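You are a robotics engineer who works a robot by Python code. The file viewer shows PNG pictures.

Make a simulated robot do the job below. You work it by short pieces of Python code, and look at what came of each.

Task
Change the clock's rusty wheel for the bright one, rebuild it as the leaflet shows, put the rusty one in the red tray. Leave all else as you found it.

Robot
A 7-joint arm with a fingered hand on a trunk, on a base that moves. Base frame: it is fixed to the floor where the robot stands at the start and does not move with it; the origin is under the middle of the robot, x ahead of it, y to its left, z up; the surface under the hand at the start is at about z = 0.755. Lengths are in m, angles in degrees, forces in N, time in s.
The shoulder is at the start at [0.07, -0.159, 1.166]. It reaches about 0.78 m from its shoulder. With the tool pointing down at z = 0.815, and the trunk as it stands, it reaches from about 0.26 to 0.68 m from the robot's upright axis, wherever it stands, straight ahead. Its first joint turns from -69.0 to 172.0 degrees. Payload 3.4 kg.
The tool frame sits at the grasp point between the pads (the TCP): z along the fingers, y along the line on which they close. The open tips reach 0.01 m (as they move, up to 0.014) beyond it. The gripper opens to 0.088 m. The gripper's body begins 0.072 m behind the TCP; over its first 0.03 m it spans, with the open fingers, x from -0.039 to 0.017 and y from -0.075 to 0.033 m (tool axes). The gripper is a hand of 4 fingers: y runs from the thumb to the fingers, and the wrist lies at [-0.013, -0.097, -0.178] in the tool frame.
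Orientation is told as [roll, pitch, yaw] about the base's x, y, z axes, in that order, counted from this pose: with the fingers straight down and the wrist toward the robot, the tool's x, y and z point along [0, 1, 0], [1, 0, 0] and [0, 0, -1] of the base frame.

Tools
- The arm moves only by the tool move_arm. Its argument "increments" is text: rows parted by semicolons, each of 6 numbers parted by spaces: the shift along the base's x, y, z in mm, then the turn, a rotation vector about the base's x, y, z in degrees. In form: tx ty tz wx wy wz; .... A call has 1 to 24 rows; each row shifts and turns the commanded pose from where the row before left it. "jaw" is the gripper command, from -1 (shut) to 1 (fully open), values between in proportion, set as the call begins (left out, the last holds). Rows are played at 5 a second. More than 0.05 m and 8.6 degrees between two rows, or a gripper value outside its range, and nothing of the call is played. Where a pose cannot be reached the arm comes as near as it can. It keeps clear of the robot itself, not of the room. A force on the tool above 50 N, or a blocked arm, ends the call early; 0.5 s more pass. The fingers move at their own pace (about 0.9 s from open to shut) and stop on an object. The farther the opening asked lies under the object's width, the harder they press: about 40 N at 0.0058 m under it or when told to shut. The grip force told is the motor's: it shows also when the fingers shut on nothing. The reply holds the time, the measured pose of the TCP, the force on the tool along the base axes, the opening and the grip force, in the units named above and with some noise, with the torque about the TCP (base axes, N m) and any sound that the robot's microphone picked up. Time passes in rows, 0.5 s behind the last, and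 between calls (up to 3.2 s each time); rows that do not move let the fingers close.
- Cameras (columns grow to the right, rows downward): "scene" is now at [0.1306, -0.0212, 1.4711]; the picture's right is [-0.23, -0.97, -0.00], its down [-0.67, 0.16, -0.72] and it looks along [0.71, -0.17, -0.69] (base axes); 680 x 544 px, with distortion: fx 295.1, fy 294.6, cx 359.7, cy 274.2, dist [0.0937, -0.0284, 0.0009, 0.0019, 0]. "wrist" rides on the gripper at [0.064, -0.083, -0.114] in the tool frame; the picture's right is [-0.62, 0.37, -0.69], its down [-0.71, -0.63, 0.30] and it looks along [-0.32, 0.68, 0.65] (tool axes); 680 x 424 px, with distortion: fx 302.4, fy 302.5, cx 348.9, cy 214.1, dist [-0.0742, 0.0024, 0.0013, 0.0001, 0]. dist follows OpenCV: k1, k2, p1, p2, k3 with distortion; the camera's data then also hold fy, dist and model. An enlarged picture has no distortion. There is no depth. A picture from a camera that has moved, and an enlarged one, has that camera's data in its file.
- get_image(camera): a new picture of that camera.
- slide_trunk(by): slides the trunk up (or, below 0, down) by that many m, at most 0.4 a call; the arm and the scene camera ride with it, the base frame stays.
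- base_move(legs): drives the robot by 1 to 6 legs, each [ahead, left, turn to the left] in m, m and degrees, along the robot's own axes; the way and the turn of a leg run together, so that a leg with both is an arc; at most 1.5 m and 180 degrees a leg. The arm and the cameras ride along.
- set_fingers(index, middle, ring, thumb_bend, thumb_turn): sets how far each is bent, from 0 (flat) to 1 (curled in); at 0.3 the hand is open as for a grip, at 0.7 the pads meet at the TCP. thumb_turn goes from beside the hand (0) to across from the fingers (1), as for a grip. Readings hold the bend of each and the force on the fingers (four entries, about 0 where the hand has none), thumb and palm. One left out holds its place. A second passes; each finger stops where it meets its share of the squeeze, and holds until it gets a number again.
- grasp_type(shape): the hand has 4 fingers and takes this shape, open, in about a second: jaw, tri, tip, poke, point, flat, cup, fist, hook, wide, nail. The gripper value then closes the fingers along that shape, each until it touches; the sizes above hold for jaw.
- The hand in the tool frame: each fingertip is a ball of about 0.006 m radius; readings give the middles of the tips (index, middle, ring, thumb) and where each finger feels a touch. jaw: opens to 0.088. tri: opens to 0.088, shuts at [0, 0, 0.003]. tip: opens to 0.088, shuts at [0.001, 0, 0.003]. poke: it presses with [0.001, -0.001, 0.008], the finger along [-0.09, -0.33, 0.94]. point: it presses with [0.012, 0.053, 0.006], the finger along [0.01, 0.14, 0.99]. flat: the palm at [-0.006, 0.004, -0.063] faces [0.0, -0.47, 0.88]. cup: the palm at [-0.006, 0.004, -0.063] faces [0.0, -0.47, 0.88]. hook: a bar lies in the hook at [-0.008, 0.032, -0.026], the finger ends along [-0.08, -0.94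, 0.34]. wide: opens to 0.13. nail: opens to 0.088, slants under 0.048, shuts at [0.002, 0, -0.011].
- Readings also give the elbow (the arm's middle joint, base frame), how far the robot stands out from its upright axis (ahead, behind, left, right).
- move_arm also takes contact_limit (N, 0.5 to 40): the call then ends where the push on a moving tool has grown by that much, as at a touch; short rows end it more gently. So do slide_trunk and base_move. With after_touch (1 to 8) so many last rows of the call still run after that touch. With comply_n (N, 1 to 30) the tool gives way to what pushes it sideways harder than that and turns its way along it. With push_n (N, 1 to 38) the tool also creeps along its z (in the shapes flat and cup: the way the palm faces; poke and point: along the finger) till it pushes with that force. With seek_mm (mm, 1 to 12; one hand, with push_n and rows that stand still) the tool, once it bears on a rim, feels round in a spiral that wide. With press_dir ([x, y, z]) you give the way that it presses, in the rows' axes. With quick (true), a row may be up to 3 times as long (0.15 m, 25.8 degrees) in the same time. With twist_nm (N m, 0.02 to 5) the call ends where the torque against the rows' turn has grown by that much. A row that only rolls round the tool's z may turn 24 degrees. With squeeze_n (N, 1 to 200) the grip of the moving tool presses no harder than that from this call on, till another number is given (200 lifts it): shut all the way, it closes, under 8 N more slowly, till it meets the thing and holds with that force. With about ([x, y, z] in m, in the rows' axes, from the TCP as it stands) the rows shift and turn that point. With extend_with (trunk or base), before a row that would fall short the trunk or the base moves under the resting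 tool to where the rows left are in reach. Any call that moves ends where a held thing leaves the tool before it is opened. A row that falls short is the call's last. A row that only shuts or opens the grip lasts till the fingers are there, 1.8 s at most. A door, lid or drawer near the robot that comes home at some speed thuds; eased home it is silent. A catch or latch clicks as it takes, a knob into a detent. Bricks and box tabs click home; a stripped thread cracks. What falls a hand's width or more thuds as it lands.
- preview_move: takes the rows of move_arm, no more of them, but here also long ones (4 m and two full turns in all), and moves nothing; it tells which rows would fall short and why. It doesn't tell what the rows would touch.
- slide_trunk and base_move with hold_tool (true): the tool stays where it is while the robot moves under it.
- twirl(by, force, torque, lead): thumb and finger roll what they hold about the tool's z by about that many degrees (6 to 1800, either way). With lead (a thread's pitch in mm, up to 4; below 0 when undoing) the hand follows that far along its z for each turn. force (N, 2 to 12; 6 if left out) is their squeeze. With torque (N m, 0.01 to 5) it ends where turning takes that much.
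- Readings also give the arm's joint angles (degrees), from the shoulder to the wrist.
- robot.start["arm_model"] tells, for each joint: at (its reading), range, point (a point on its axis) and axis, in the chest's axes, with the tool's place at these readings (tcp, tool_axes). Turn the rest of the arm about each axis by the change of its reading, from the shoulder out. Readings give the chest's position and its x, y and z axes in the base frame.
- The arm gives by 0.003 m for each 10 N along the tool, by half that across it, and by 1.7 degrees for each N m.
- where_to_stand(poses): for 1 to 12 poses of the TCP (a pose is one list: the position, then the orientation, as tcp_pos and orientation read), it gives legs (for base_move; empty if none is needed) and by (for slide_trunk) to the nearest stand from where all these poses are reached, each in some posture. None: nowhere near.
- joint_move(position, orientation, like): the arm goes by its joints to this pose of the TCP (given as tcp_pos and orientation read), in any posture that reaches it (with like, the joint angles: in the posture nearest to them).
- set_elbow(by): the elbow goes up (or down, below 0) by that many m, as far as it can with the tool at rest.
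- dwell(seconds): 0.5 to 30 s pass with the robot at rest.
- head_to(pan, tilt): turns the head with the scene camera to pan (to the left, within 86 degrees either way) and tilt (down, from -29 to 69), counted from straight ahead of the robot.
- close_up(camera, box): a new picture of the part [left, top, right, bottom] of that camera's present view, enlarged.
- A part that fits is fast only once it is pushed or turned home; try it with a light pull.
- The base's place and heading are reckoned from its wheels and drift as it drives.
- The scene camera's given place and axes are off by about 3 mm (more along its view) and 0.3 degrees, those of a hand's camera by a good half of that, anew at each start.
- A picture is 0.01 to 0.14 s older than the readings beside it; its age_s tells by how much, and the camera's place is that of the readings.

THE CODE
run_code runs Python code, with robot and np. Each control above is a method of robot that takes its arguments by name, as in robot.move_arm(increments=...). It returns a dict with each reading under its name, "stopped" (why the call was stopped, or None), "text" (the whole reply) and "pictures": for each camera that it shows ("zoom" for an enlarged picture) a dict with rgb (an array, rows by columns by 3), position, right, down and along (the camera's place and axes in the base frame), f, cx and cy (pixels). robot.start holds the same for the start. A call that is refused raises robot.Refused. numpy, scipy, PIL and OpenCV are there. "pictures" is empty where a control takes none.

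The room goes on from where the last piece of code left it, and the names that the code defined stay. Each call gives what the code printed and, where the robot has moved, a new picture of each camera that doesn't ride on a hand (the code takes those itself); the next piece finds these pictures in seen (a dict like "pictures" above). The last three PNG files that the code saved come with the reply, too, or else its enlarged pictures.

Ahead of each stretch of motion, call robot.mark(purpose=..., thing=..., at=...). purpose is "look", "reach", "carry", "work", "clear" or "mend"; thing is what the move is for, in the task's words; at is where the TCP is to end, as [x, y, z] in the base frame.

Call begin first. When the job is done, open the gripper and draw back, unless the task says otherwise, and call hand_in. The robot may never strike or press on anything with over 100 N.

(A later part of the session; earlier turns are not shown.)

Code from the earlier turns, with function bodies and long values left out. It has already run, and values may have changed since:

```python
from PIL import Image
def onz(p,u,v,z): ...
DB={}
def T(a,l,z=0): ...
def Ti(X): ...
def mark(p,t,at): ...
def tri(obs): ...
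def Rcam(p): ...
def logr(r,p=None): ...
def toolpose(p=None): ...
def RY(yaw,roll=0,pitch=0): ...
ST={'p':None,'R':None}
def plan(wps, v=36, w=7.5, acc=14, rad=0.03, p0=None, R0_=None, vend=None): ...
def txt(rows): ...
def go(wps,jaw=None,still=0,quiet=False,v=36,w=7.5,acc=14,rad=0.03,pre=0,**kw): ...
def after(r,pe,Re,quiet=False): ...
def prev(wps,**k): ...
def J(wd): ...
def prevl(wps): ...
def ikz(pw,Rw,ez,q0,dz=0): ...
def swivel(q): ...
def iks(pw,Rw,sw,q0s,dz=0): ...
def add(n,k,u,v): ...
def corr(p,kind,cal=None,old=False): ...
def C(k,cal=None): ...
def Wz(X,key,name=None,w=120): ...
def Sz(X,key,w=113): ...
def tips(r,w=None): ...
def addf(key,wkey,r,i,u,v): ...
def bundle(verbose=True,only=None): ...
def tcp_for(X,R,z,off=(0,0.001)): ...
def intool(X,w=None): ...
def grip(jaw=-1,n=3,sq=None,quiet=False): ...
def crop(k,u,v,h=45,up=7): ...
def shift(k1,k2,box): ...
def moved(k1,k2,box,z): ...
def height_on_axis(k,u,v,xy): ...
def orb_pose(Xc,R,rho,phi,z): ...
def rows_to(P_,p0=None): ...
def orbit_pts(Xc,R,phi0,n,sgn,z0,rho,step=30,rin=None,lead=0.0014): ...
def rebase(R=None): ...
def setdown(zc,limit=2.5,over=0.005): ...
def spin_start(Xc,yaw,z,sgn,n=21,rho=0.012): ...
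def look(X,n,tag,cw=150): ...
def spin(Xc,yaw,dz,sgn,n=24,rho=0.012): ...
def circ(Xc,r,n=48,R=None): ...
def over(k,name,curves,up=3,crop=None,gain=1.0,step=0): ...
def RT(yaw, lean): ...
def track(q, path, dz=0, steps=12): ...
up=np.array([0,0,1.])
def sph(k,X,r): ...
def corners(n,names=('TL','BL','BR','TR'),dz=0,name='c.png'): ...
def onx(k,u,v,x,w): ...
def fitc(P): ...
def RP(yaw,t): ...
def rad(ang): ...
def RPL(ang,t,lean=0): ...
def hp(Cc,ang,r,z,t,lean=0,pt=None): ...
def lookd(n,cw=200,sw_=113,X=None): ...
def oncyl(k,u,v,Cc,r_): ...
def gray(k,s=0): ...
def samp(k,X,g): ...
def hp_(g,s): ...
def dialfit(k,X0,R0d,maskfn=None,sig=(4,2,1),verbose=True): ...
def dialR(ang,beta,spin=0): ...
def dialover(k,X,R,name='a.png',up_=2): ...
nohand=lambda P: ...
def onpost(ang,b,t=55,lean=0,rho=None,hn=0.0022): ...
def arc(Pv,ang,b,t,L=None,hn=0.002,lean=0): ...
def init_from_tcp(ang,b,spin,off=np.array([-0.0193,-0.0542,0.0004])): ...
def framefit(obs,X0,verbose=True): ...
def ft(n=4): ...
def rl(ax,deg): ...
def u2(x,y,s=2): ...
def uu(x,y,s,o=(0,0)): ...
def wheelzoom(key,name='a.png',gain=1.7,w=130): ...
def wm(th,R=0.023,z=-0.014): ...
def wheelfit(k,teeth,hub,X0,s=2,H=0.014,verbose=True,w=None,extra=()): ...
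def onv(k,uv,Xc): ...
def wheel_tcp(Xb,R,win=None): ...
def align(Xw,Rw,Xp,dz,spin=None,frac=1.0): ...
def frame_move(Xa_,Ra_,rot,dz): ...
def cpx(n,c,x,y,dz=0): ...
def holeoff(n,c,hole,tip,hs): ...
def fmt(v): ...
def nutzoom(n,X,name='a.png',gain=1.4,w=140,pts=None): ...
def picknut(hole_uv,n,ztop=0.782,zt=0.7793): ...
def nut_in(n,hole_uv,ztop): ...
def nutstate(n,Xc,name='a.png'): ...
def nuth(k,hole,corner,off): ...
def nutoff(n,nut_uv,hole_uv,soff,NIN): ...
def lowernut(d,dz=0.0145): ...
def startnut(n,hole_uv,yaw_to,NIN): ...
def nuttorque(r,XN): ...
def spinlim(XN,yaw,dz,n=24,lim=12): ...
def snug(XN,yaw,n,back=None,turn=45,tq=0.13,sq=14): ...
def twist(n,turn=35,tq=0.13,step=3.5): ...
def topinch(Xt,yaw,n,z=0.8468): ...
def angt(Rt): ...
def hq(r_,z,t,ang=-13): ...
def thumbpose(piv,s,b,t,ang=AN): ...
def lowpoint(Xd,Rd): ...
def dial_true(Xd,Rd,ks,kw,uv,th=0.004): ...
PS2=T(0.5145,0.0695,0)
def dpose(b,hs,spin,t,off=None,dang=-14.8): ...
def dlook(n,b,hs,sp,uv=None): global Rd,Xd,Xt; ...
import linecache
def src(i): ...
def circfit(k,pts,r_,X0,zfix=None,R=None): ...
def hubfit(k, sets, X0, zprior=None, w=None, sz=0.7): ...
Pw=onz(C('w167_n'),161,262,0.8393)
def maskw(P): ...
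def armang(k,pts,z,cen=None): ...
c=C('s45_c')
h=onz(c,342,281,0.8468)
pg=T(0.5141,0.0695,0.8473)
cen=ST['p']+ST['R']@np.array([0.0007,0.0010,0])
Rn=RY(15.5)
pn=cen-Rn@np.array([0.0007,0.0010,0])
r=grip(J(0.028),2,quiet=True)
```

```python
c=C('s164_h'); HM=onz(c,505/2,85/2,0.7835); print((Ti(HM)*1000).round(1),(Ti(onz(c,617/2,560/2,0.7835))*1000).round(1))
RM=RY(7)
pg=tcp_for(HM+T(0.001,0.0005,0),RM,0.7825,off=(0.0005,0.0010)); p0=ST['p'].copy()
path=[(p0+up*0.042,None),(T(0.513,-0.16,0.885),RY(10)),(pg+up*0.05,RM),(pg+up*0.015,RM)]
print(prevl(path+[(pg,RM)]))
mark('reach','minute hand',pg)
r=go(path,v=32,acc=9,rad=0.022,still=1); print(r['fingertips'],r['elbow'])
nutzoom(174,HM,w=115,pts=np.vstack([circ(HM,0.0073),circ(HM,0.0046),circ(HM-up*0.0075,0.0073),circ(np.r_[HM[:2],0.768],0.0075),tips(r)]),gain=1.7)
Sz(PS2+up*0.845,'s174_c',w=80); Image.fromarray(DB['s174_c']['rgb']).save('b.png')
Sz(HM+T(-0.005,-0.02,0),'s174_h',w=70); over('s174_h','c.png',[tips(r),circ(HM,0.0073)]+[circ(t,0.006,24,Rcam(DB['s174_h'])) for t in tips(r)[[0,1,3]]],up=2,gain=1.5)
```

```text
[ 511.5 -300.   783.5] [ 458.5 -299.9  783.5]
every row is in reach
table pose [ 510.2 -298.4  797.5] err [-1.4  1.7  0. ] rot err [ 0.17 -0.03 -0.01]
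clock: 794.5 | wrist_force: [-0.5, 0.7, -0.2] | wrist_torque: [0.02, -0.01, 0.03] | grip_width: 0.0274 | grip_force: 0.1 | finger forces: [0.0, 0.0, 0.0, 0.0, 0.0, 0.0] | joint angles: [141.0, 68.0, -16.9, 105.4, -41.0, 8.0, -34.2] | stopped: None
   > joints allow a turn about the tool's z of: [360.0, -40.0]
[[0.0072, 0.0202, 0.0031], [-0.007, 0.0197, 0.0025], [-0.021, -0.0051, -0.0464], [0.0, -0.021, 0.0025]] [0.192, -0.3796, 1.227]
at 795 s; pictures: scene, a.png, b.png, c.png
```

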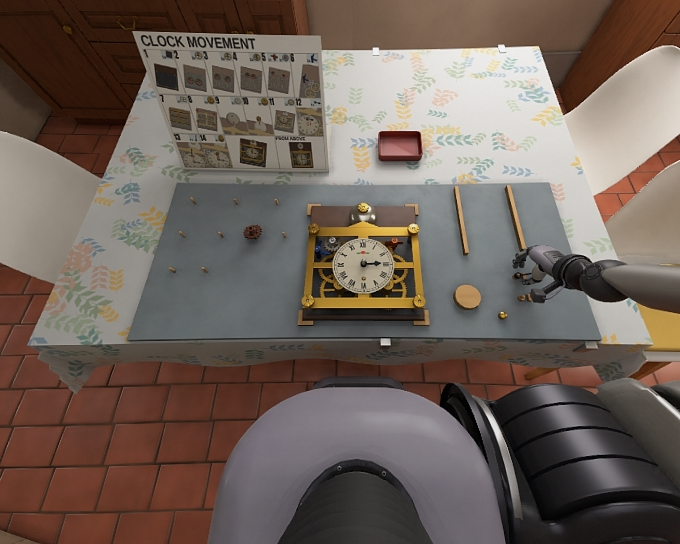

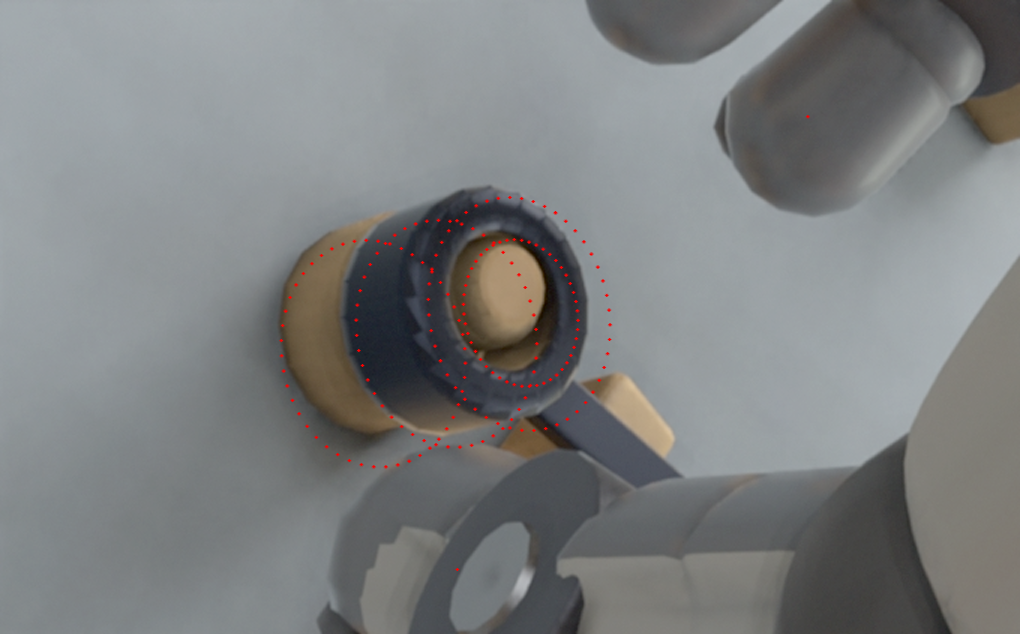

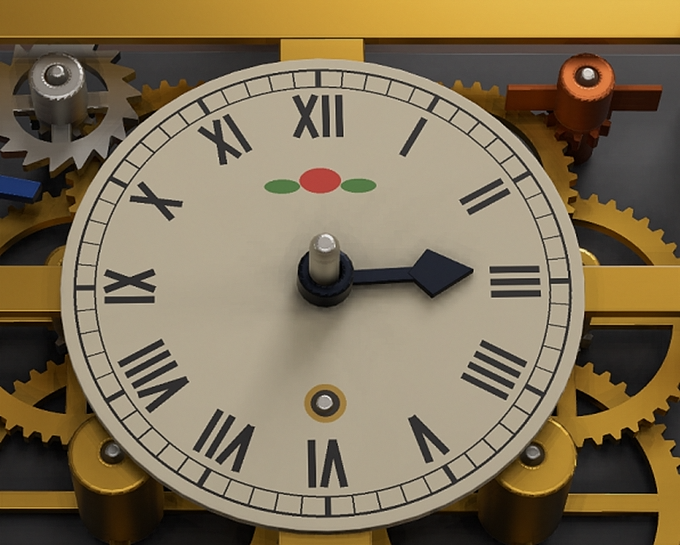

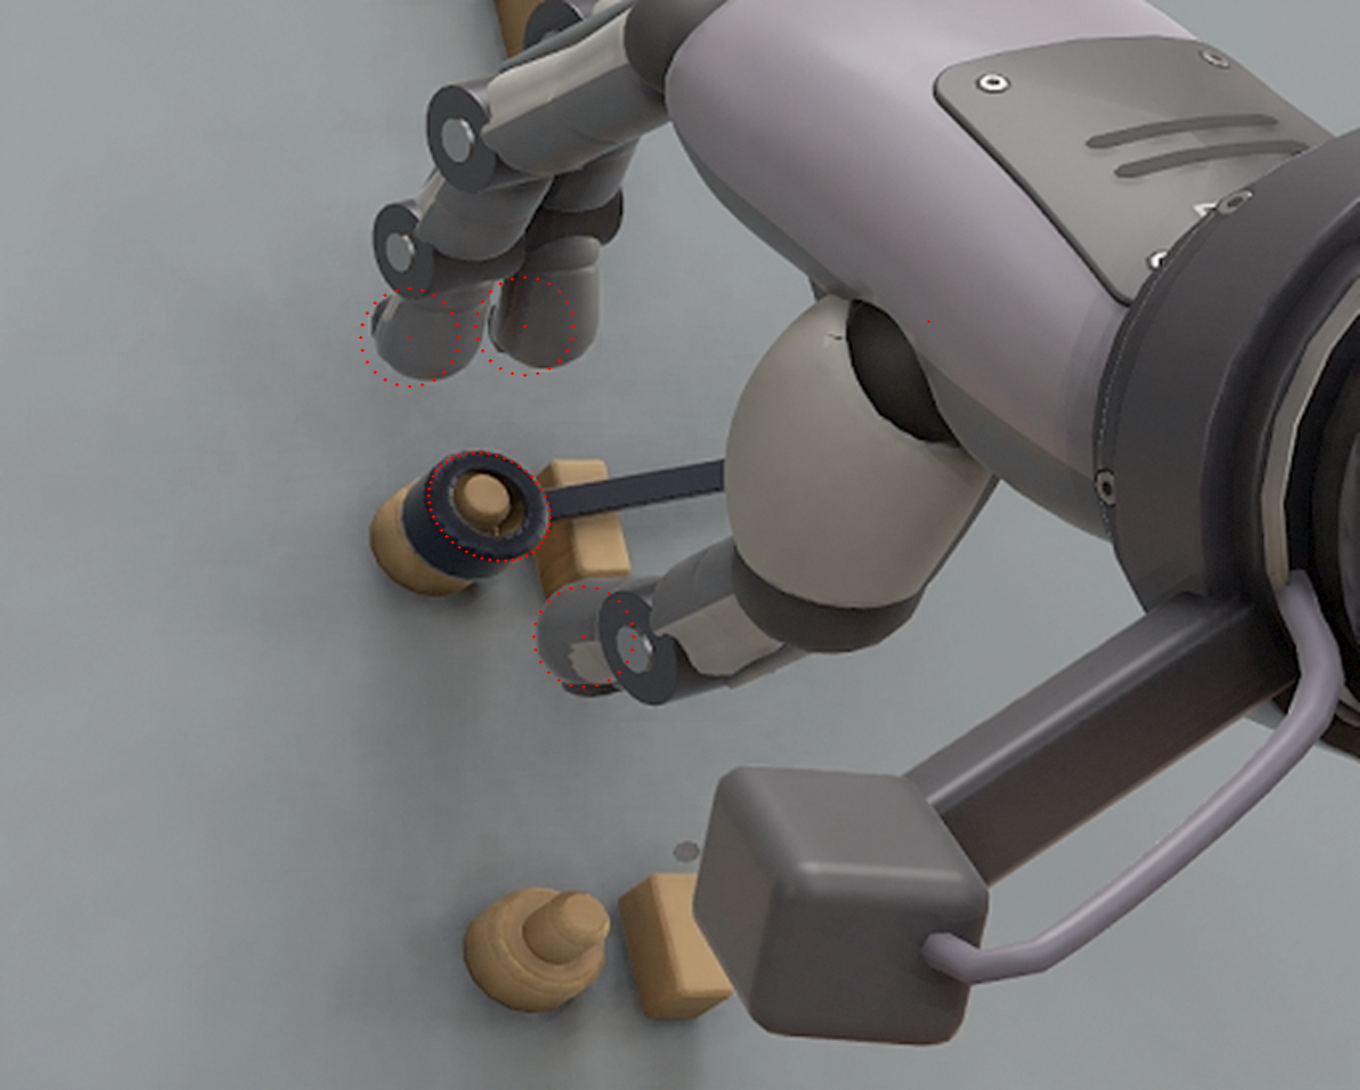

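```python
c=C('s174_c'); d=Ti(onz(c,473,270,0.843)-onz(c,326,274,0.8468))*1000; print('hour',d.round(1),np.degrees(np.arctan2(d[0],-d[1])))
armang('s174_h',[(550/2,504/2),(722/2,475/2)],0.780)
for z in (0.7815,0.7825,0.7835): X=onz(C('w174_n'),500/1.5,303/1.5,z); print((Ti(X)*1000).round(1),intool(X))
X=onz(C('w174_n'),500/1.5,303/1.5,0.7828)
over('w174_n','a.png',[circ(X,0.0073),circ(X,0.0046),circ(X-up*0.0075,0.0073),circ(np.r_[X[:2],0.768],0.0075)],up=3,gain=1.8,crop=(150,90,480,330))
RC=RY(88); pc=tcp_for(PS2,RC,0.8565,off=(0.0006,0.0012))
full=[(pg,RM),(pg+up*0.05,RM),(T(0.513,-0.16,0.895),RY(45)),(pc+up*0.04,RC),(pc,RC)]
print(prevl(full))
for o in track(np.array(ST['last']['joint angles']),full): print(o)
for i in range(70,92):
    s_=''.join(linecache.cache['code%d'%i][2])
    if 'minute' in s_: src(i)
```

```text
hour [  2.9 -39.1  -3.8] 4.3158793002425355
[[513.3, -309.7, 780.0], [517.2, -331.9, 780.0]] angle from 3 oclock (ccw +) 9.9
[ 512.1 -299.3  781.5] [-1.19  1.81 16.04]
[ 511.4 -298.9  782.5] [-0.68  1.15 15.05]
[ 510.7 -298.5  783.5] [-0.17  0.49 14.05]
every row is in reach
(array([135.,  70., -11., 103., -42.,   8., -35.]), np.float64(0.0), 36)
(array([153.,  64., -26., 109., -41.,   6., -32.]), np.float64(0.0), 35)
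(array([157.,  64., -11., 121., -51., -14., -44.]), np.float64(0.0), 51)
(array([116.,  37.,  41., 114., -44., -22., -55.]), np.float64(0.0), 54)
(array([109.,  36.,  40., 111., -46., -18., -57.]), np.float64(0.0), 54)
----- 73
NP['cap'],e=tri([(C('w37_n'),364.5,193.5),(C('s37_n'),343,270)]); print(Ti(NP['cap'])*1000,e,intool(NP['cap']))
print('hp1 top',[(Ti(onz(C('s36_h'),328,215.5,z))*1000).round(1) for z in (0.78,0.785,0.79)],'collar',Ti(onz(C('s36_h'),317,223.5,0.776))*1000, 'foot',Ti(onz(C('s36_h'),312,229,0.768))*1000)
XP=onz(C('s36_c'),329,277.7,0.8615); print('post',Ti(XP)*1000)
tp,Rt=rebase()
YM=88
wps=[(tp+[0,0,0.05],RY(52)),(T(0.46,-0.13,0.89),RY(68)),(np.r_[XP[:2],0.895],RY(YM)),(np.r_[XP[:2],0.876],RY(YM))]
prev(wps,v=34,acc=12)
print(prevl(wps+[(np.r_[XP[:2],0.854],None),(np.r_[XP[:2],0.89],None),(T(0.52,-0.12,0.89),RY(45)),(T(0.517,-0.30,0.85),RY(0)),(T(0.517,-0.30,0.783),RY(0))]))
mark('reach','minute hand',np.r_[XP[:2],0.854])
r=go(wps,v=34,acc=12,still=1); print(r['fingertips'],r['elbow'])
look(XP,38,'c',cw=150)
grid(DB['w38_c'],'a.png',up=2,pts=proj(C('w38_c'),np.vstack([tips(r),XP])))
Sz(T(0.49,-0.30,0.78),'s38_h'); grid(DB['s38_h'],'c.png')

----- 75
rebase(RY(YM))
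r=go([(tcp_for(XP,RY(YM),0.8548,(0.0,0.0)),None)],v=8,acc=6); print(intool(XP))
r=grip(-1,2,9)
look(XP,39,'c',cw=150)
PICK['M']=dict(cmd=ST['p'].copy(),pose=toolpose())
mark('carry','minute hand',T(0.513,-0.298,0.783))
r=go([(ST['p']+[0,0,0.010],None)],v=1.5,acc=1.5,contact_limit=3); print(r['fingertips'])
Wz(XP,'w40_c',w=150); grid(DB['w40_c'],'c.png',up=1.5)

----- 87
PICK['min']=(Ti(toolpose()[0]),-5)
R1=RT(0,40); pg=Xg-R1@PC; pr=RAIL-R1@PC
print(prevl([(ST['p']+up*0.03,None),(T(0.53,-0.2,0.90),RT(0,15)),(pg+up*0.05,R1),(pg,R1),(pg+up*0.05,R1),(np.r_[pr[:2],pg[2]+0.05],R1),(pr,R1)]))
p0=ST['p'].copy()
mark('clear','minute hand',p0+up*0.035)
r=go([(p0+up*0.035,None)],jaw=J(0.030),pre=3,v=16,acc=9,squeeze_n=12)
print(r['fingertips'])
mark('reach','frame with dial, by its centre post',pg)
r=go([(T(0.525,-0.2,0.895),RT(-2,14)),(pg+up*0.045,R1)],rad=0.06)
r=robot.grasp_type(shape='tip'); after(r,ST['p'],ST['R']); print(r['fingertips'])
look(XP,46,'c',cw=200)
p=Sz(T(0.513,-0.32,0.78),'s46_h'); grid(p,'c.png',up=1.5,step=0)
at 795 s; pictures: scene, a.png
```

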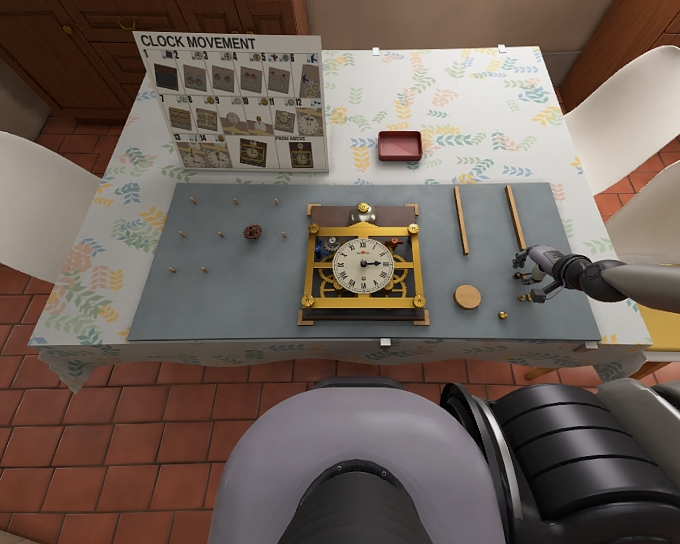

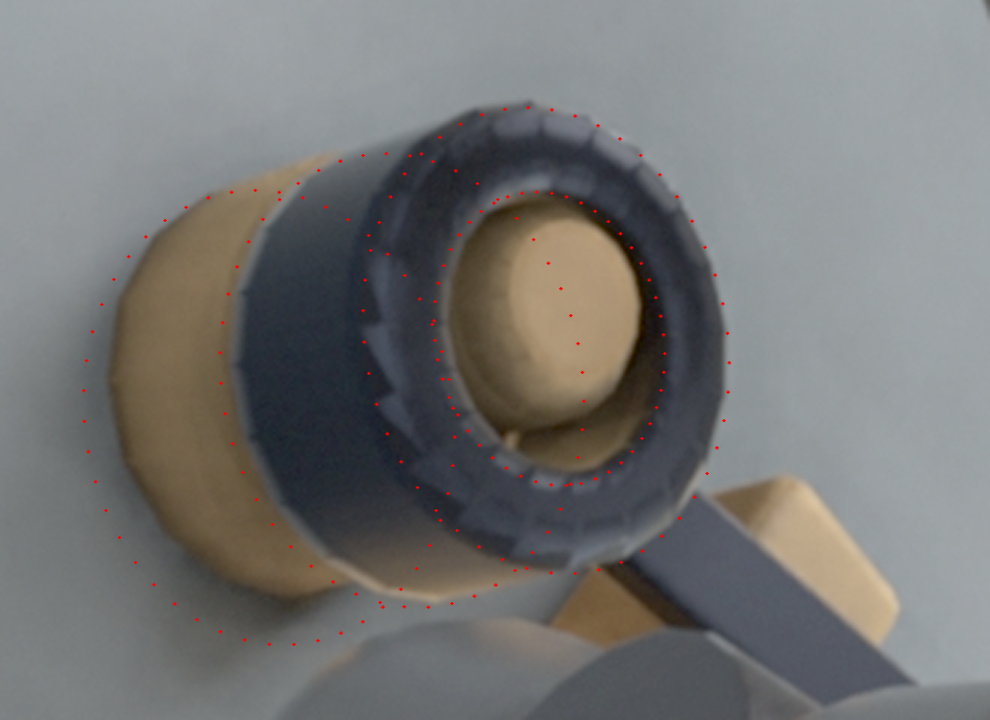

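```python
p1=ST['p']+ST['R']@np.array([-0.0010,0.0002,0])
r=go([(p1-up*0.004,None),(p1-up*0.0141,None)],v=6,acc=4,rad=0.002,jaw=J(0.022),quiet=True)
nutzoom(175,X,w=115,name='c.png',pts=tips(r),gain=1.8)
print(intool(onz(C('w175_n'),340,212,0.7828)))
r=grip(-1,3,3.5); print(r.get('touch'))
tp,Rt=toolpose(ST['w']); Hh=tp+Rt@np.array([0.0006,0.001,0.0008])
nutzoom(176,Hh,w=115,pts=np.vstack([circ(Hh,0.00725),circ(Hh,0.0047),circ(Hh-up*0.0073,0.00725),tips(r)]),gain=1.8)
Sz(HM+T(0.005,-0.03,0),'s176_h',w=70); over('s176_h','b.png',[tips(r)],up=1.5,gain=1.5)
```

```text
[ 2.01 -0.26  1.66]
table pose [ 511.3 -300.6  784.3] err [-0.6  0.5  0.9] rot err [ 0.18 -0.11  0.03]
clock: 797.5 | wrist_force: [0.9, 0.7, 0.1] | wrist_torque: [-0.01, 0.02, -0.03] | grip_width: 0.0083 | grip_force: 3.1 | finger forces: [1.7, 2.2, 0.1, 0.0, 2.6, 0.0] | joint angles: [135.2, 69.9, -11.8, 103.1, -41.5, 8.2, -34.9] | stopped: None
   > mean force: [0.46, -0.29, 0.13]
   > touch: [[0.0061, 0.0077, 0.0028], [-0.005, 0.0051, 0.0026], -, [0.0022, -0.0058, 0.0022]]
   > joints allow a turn about the tool's z of: [360.0, -40.0]
   tips [[0.0081, 0.0109, 0.0031], [-0.0074, 0.0093, 0.0038], [-0.0201, -0.0053, -0.051], [0.0, -0.0109, 0.0034]]
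[[0.0061, 0.0077, 0.0028], [-0.005, 0.0051, 0.0026], None, [0.0022, -0.0058, 0.0022]]
at 797 s; pictures: scene, c.png, a.png, b.png
```

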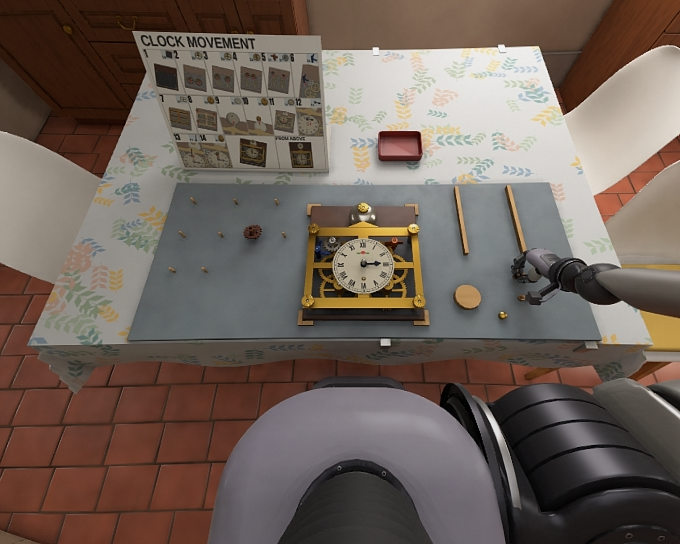

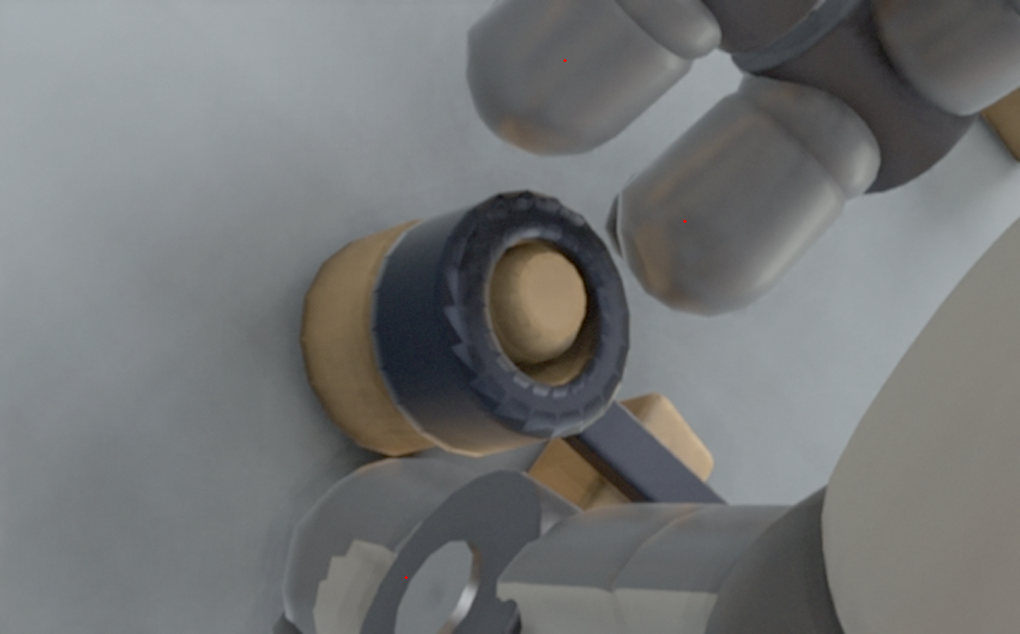

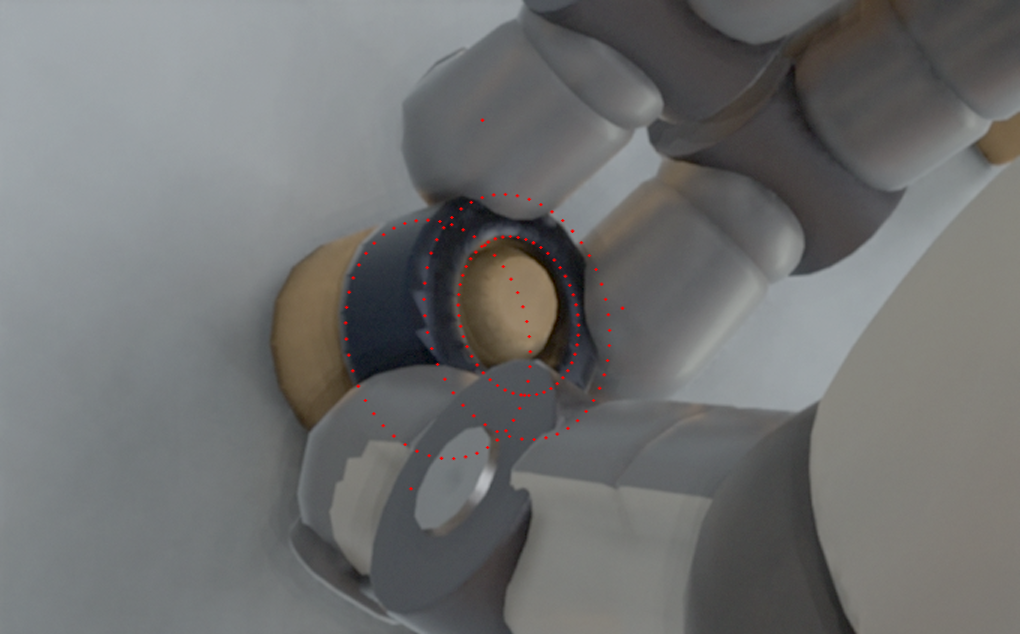

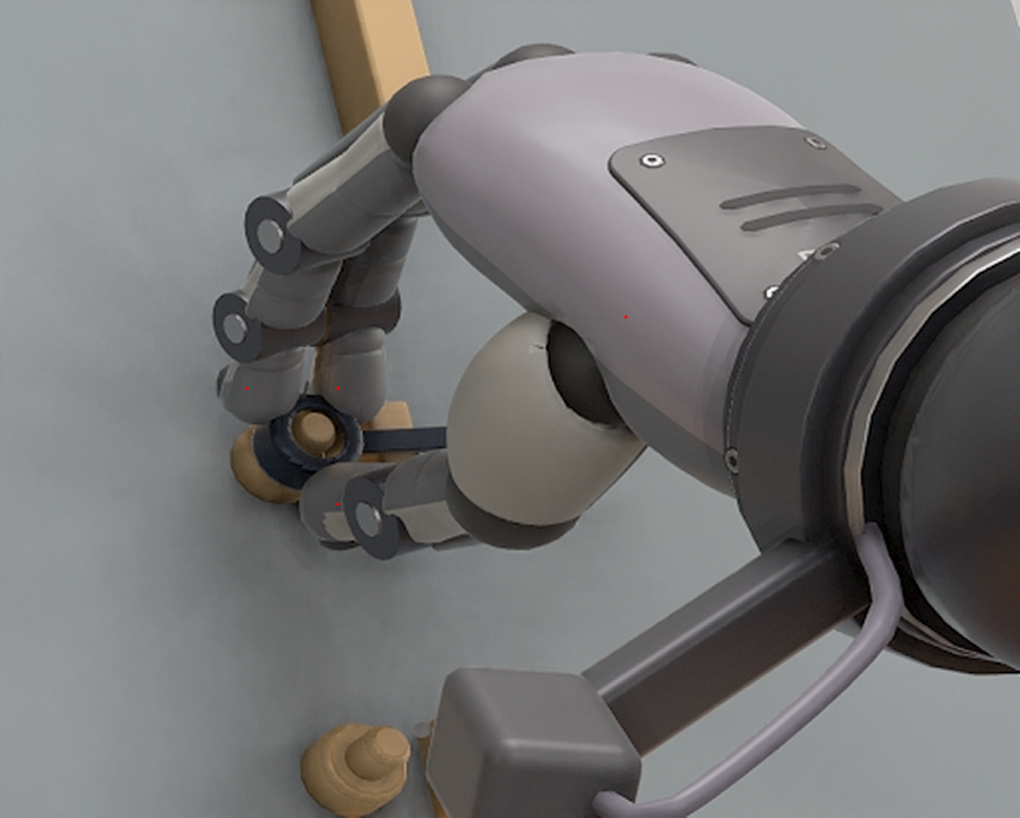

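```python
armang('s176_h',[(365/1.5,441/1.5),(446/1.5,438/1.5)],0.780)
mark('carry','minute hand',np.r_[PS2[:2],0.856])
p0=ST['p'].copy()
r=go([(p0+up*0.012,None)],v=3.5,acc=2.5,contact_limit=3); print(r.get('touch'))
tp,Rt=toolpose(ST['w']); Hh=tp+Rt@np.array([0.0006,0.001,0.0008])
nutzoom(177,Hh,w=115,pts=np.vstack([circ(Hh,0.00725),circ(Hh,0.0047),circ(Hh-up*0.0073,0.00725),tips(r)]),gain=1.8)
Sz(HM+T(0.005,-0.03,0.01),'s177_h',w=70); over('s177_h','b.png',[tips(r)],up=1.5,gain=1.5)
```

```text
[[512.0, -309.5, 780.0], [512.5, -322.9, 780.0]] angle from 3 oclock (ccw +) 2.1
table pose [ 510.2 -300.7  795.3] err [-1.7  0.3 -0.1] rot err [ 0.28 -0.07  0.06]
clock: 798.8 | wrist_force: [-0.4, -0.7, 0.1] | wrist_torque: [0.0, 0.02, 0.0] | grip_width: 0.0085 | grip_force: 2.8 | finger forces: [1.7, 1.1, 0.0, 0.1, 2.5, 0.1] | joint angles: [139.7, 68.6, -15.6, 104.6, -41.2, 7.8, -34.3] | stopped: None
   > touch: [[0.0062, 0.006, 0.0035], [-0.004, 0.005, 0.0038], -, [0.0024, -0.0061, 0.0017]]
   > joints allow a turn about the tool's z of: [360.0, -40.0]
[[0.0062, 0.006, 0.0035], [-0.004, 0.005, 0.0038], None, [0.0024, -0.0061, 0.0017]]
at 799 s; pictures: scene, a.png, b.png
```

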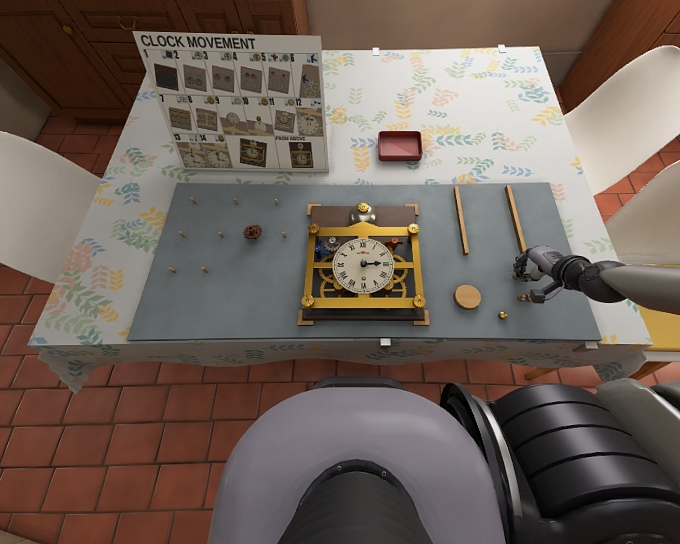

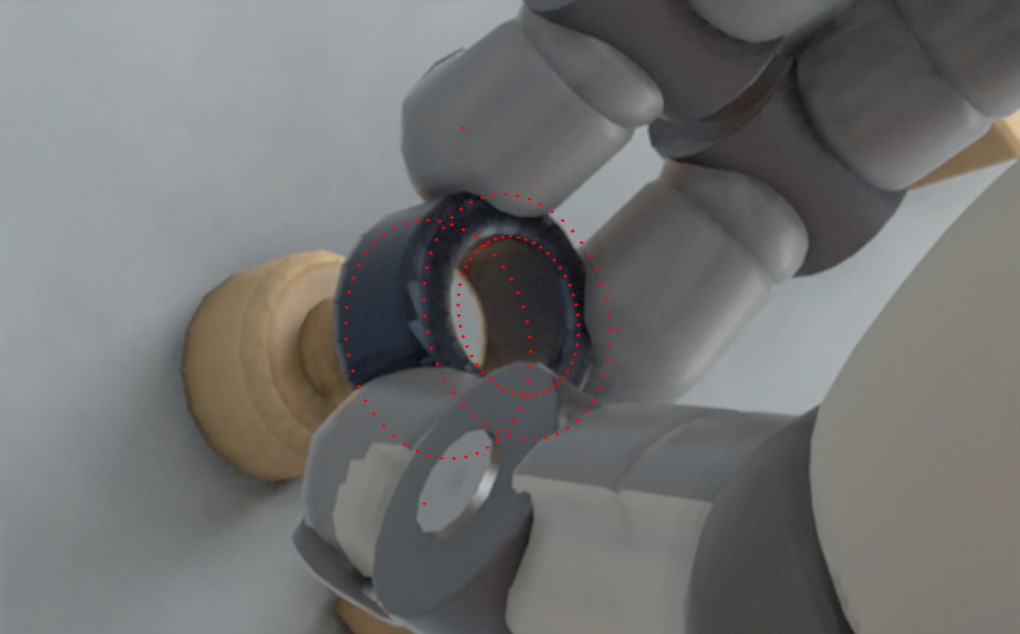

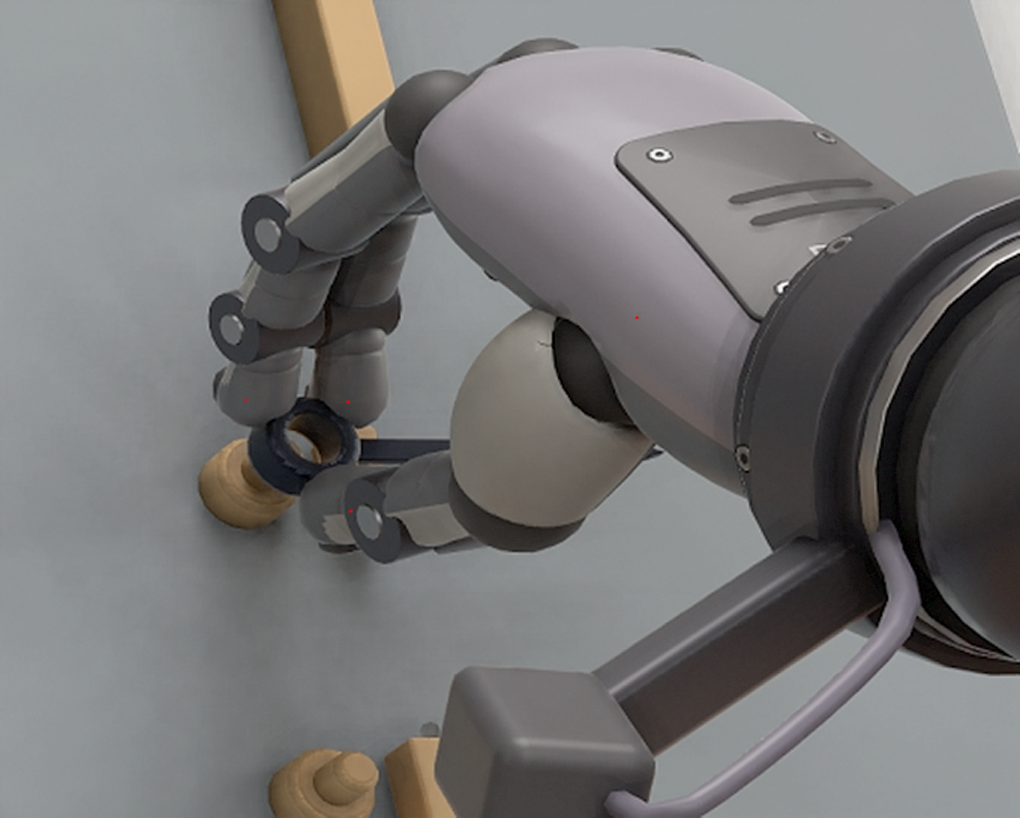

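```python
RC=RY(98); pc=tcp_for(PS2+T(-0.0003,0.0003),RC,0.8760,off=(0.0010,0.0010))
wps=[(p0+up*0.055,RY(12)),(T(0.513,-0.17,0.895),RY(45)),(pc+up*0.02+T(0,-0.02),RY(94)),(pc,RC)]
print(prevl(wps+[(pc-up*0.02,RC)]),len(plan(wps,26,6,8,0.04)[0]))
r=go(wps,v=26,w=6,acc=8,rad=0.04,still=2); print(r.get('touch'),r['fingertips'],r['elbow'])
tp,Rt=toolpose(ST['w']); Hh=tp+Rt@np.array([0.001,0.001,0.001])
nutzoom(178,Hh-up*0.010,w=115,pts=np.vstack([circ(Hh,0.00725),circ(Hh,0.0047),circ(Hh-up*0.0073,0.00725),circ(PS2+up*0.8622,0.002,16),circ(PS2+up*0.8468,0.0073,24),tips(r)]),gain=1.8)
Sz(PS2+T(0.012,0,0.865),'s178_c',w=60); over('s178_c','b.png',[tips(r),circ(Hh,0.0073),circ(PS2+up*0.8622,0.002,16)],up=2,gain=1.5)
```

```text
every row is in reach 20
table pose [513.8  69.7 876.3] err [-1.5  0.8  0.3] rot err [-0.12 -0.04  0.17]
clock: 803.3 | wrist_force: [0.3, 0.5, -0.9] | wrist_torque: [0.0, -0.02, 0.03] | grip_width: 0.0093 | grip_force: 3.6 | finger forces: [2.2, 0.9, 0.1, 0.0, 2.9, 0.0] | joint angles: [108.7, 36.6, 45.2, 108.4, -41.5, -29.3, -67.8] | stopped: None
   > mean force: [0.15, -0.26, 0.09]
   > touch: [[0.0056, 0.0074, 0.0029], [-0.0049, 0.0043, 0.0032], -, [0.0025, -0.0061, 0.0021]]
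   > joints allow a turn about the tool's z of: [90.0, -150.0]
[[0.0056, 0.0074, 0.0029], [-0.0049, 0.0043, 0.0032], None, [0.0025, -0.0061, 0.0021]] [[0.0081, 0.0104, 0.0027], [-0.0081, 0.0076, 0.0028], [-0.0211, -0.0052, -0.0516], [-0.0005, -0.0098, 0.0027]] [0.3595, -0.2983, 1.2236]
at 803 s; pictures: scene, a.png, b.png
```

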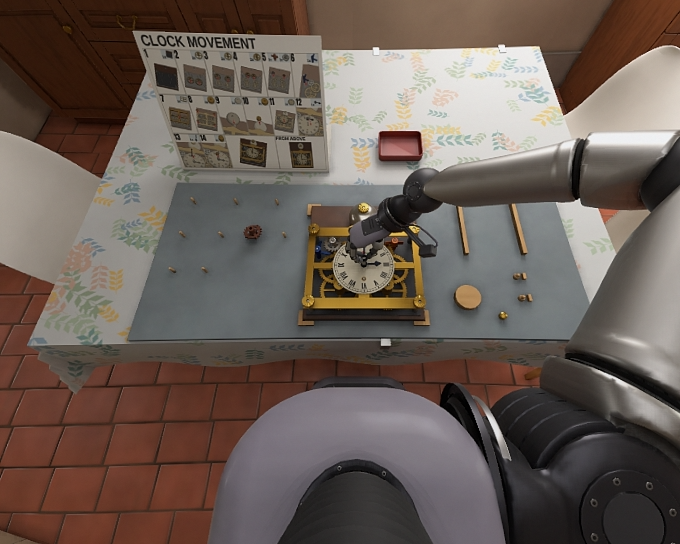

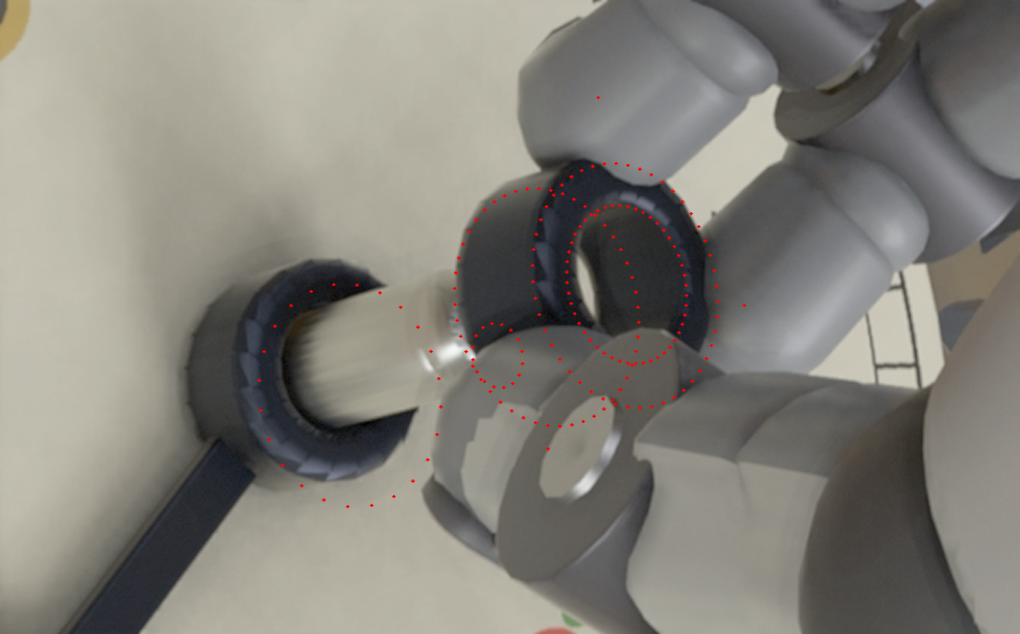

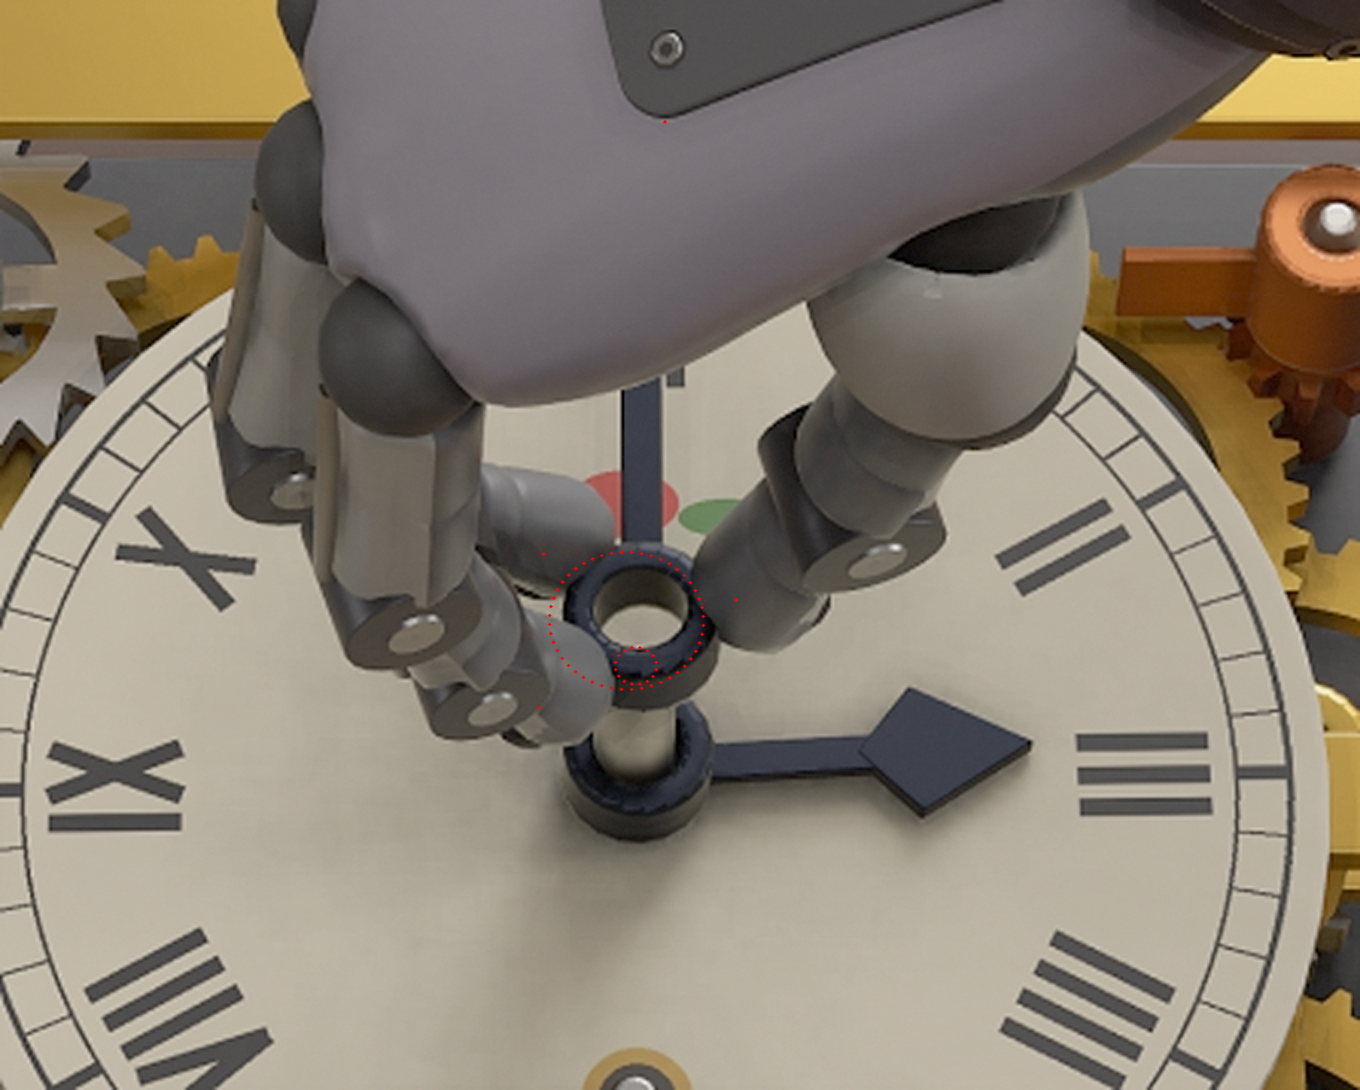

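```python
ks,kw='s178_c','w178_n'
Hs=onz(C(ks),638/2,751/2,0.8468); Hw=onz(C(kw),334/1.5,370/1.5,0.8468); print('hour hub: scene',(Ti(Hs)*1000).round(1),'wrist',(Ti(Hw)*1000).round(1))
cw=dict(C(kw)); cw['position']=np.array(cw['position'])+(Hs-Hw)
X,e=tri([(C(ks),640/2,609/2),(cw,633/1.5,282/1.5)]); print('hub top',(Ti(X)*1000).round(1),e)
print('post axis from scene',(Ti(onz(C(ks),635/2,748/2,0.8468))*1000).round(1),Ti(PS2)*1000)
armang(ks,[(642/2,540/2),(642/2,385/2)],0.8715)
Wz(Hh-up*0.007,'w178_z',w=80)
p=dict(DB['w178_z']); p['rgb']=np.clip(255*(p['rgb']/255.)**(1/2.0),0,255).astype(np.uint8)
Xw=X-(Hs-Hw); Pw2=PS2-(Hs-Hw)
over('w178_z','a.png',[circ(Xw,0.0073),circ(Xw,0.0045),circ(Xw-up*0.0073,0.0073),circ(Xw-up*0.0073,0.0045),circ(Pw2+up*0.8622,0.002,16),circ(Pw2+up*0.8595,0.0039,30),circ(Pw2+up*0.8468,0.0039,30)],up=2,gain=2)
over(ks,'b.png',[circ(X,0.0073),circ(X,0.0045),circ(X-up*0.0073,0.0073),circ(X-up*0.0073,0.0045),circ(PS2+up*0.8468,0.0039,30)],up=5,gain=1.6,crop=(240,230,400,440))
```

```text
hour hub: scene [512.8  69.  846.8] wrist [512.5  69.5 846.8]
hub top [512.8  69.2 876.9] [np.float64(0.2), np.float64(0.2)]
post axis from scene [513.1  69.3 846.8] [514.5  69.5   0. ]
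[[523.2, 68.9, 871.5], [540.2, 68.7, 871.5]] angle from 3 oclock (ccw +) 89.5
at 803 s; pictures: a.png, b.png
```

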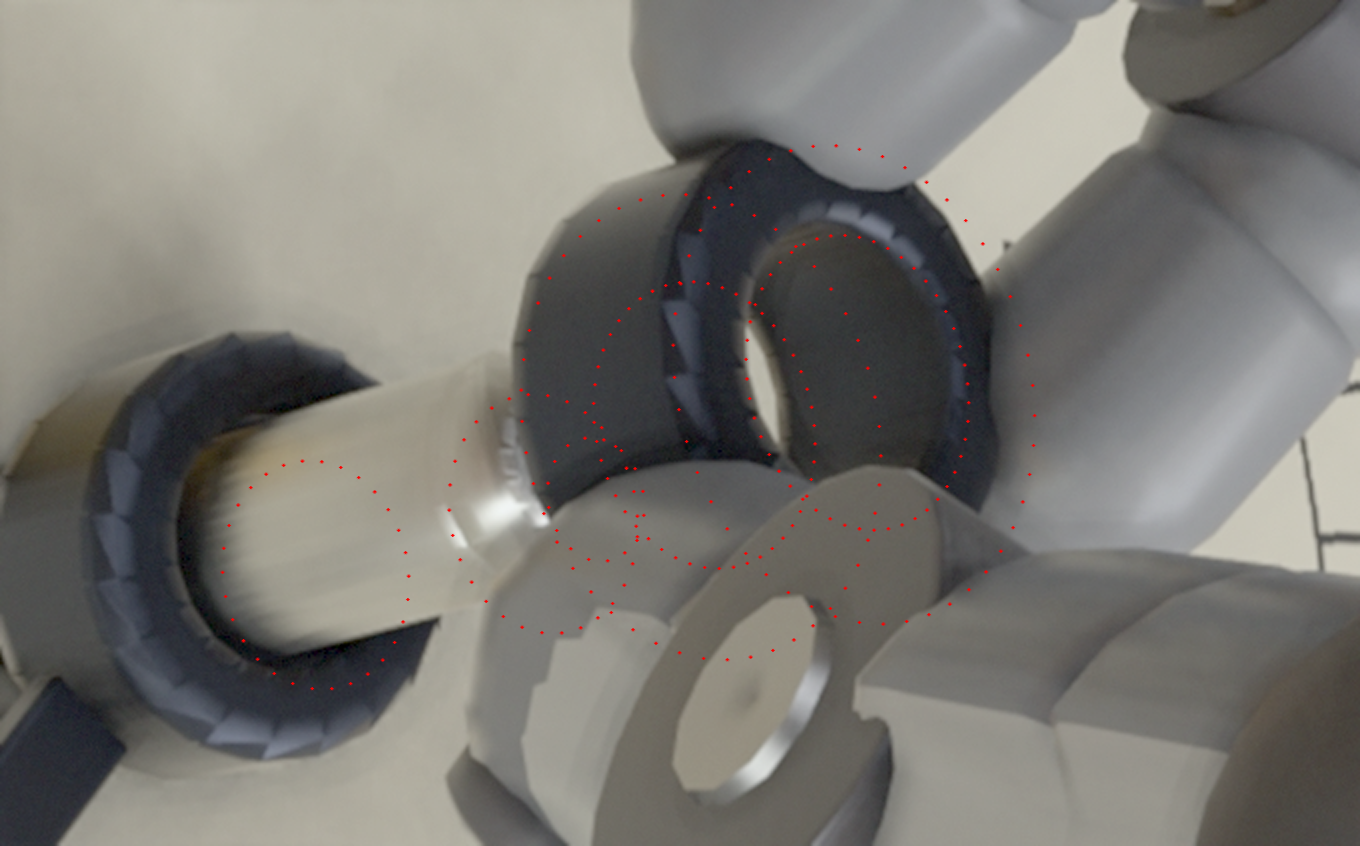

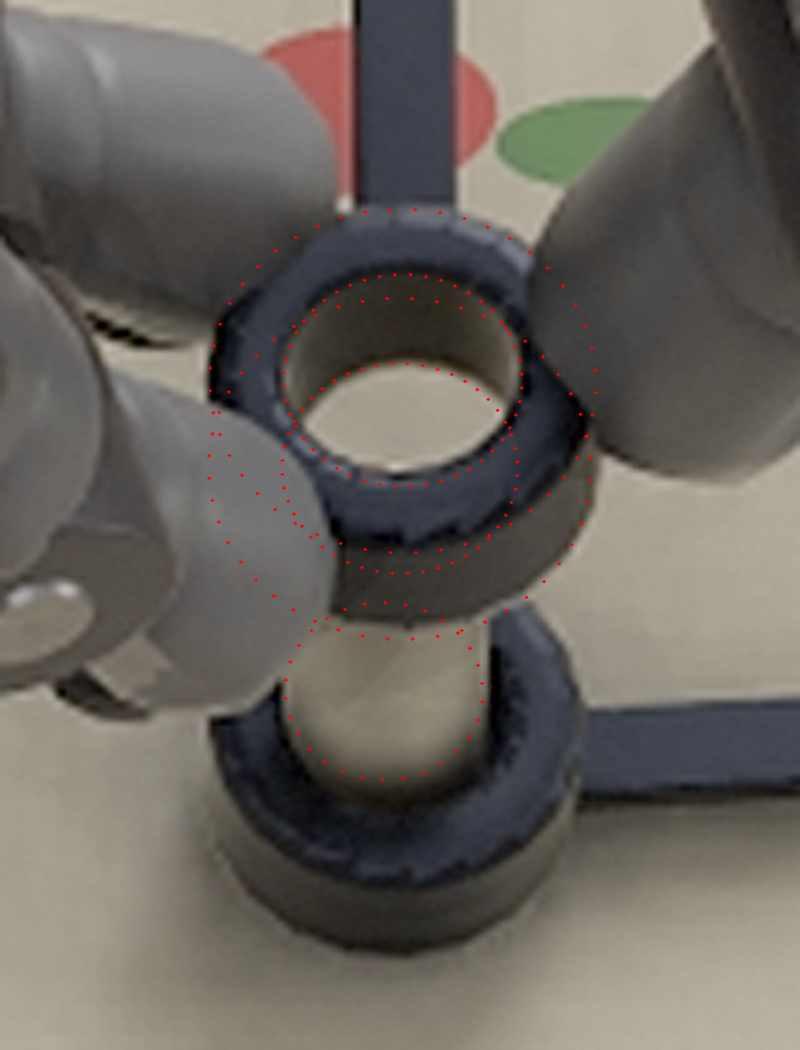

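```python
p1=ST['p']+T(0.0004,0.0003,-0.004)
r=go([(p1,None),(np.r_[p1[:2],0.8545],None)],v=2.5,acc=2.5,rad=0.001,still=1,contact_limit=2.5); print(r.get('touch'),r['fingertips'])
nutzoom(179,PS2+up*0.852,w=100,pts=tips(r),gain=1.8)
Sz(PS2+T(0.012,0,0.855),'s179_c',w=60); over('s179_c','b.png',[tips(r)],up=2,gain=1.5)
```

```text
table pose [515.7  67.6 855.3] err [-0.1 -1.6  0.8] rot err [-0.11 -0.03  0.22]
clock: 805.7 | wrist_force: [-0.2, -0.3, -0.4] | wrist_torque: [-0.01, 0.01, 0.0] | grip_width: 0.0092 | grip_force: 3.1 | finger forces: [2.1, 1.1, 0.0, 0.1, 2.8, 0.1] | joint angles: [105.2, 35.6, 45.0, 106.4, -41.9, -27.6, -69.5] | stopped: None
   > touch: [[0.0058, 0.0073, 0.0026], [-0.0054, 0.0043, 0.0026], -, [0.0013, -0.0056, 0.0018]]
   > joints allow a turn about the tool's z of: [100.0, -150.0]
[[0.0058, 0.0073, 0.0026], [-0.0054, 0.0043, 0.0026], None, [0.0013, -0.0056, 0.0018]] [[0.0081, 0.0104, 0.0027], [-0.0081, 0.0076, 0.0028], [-0.0211, -0.0052, -0.0516], [-0.0005, -0.0098, 0.0027]]
at 806 s; pictures: scene, a.png, b.png
```

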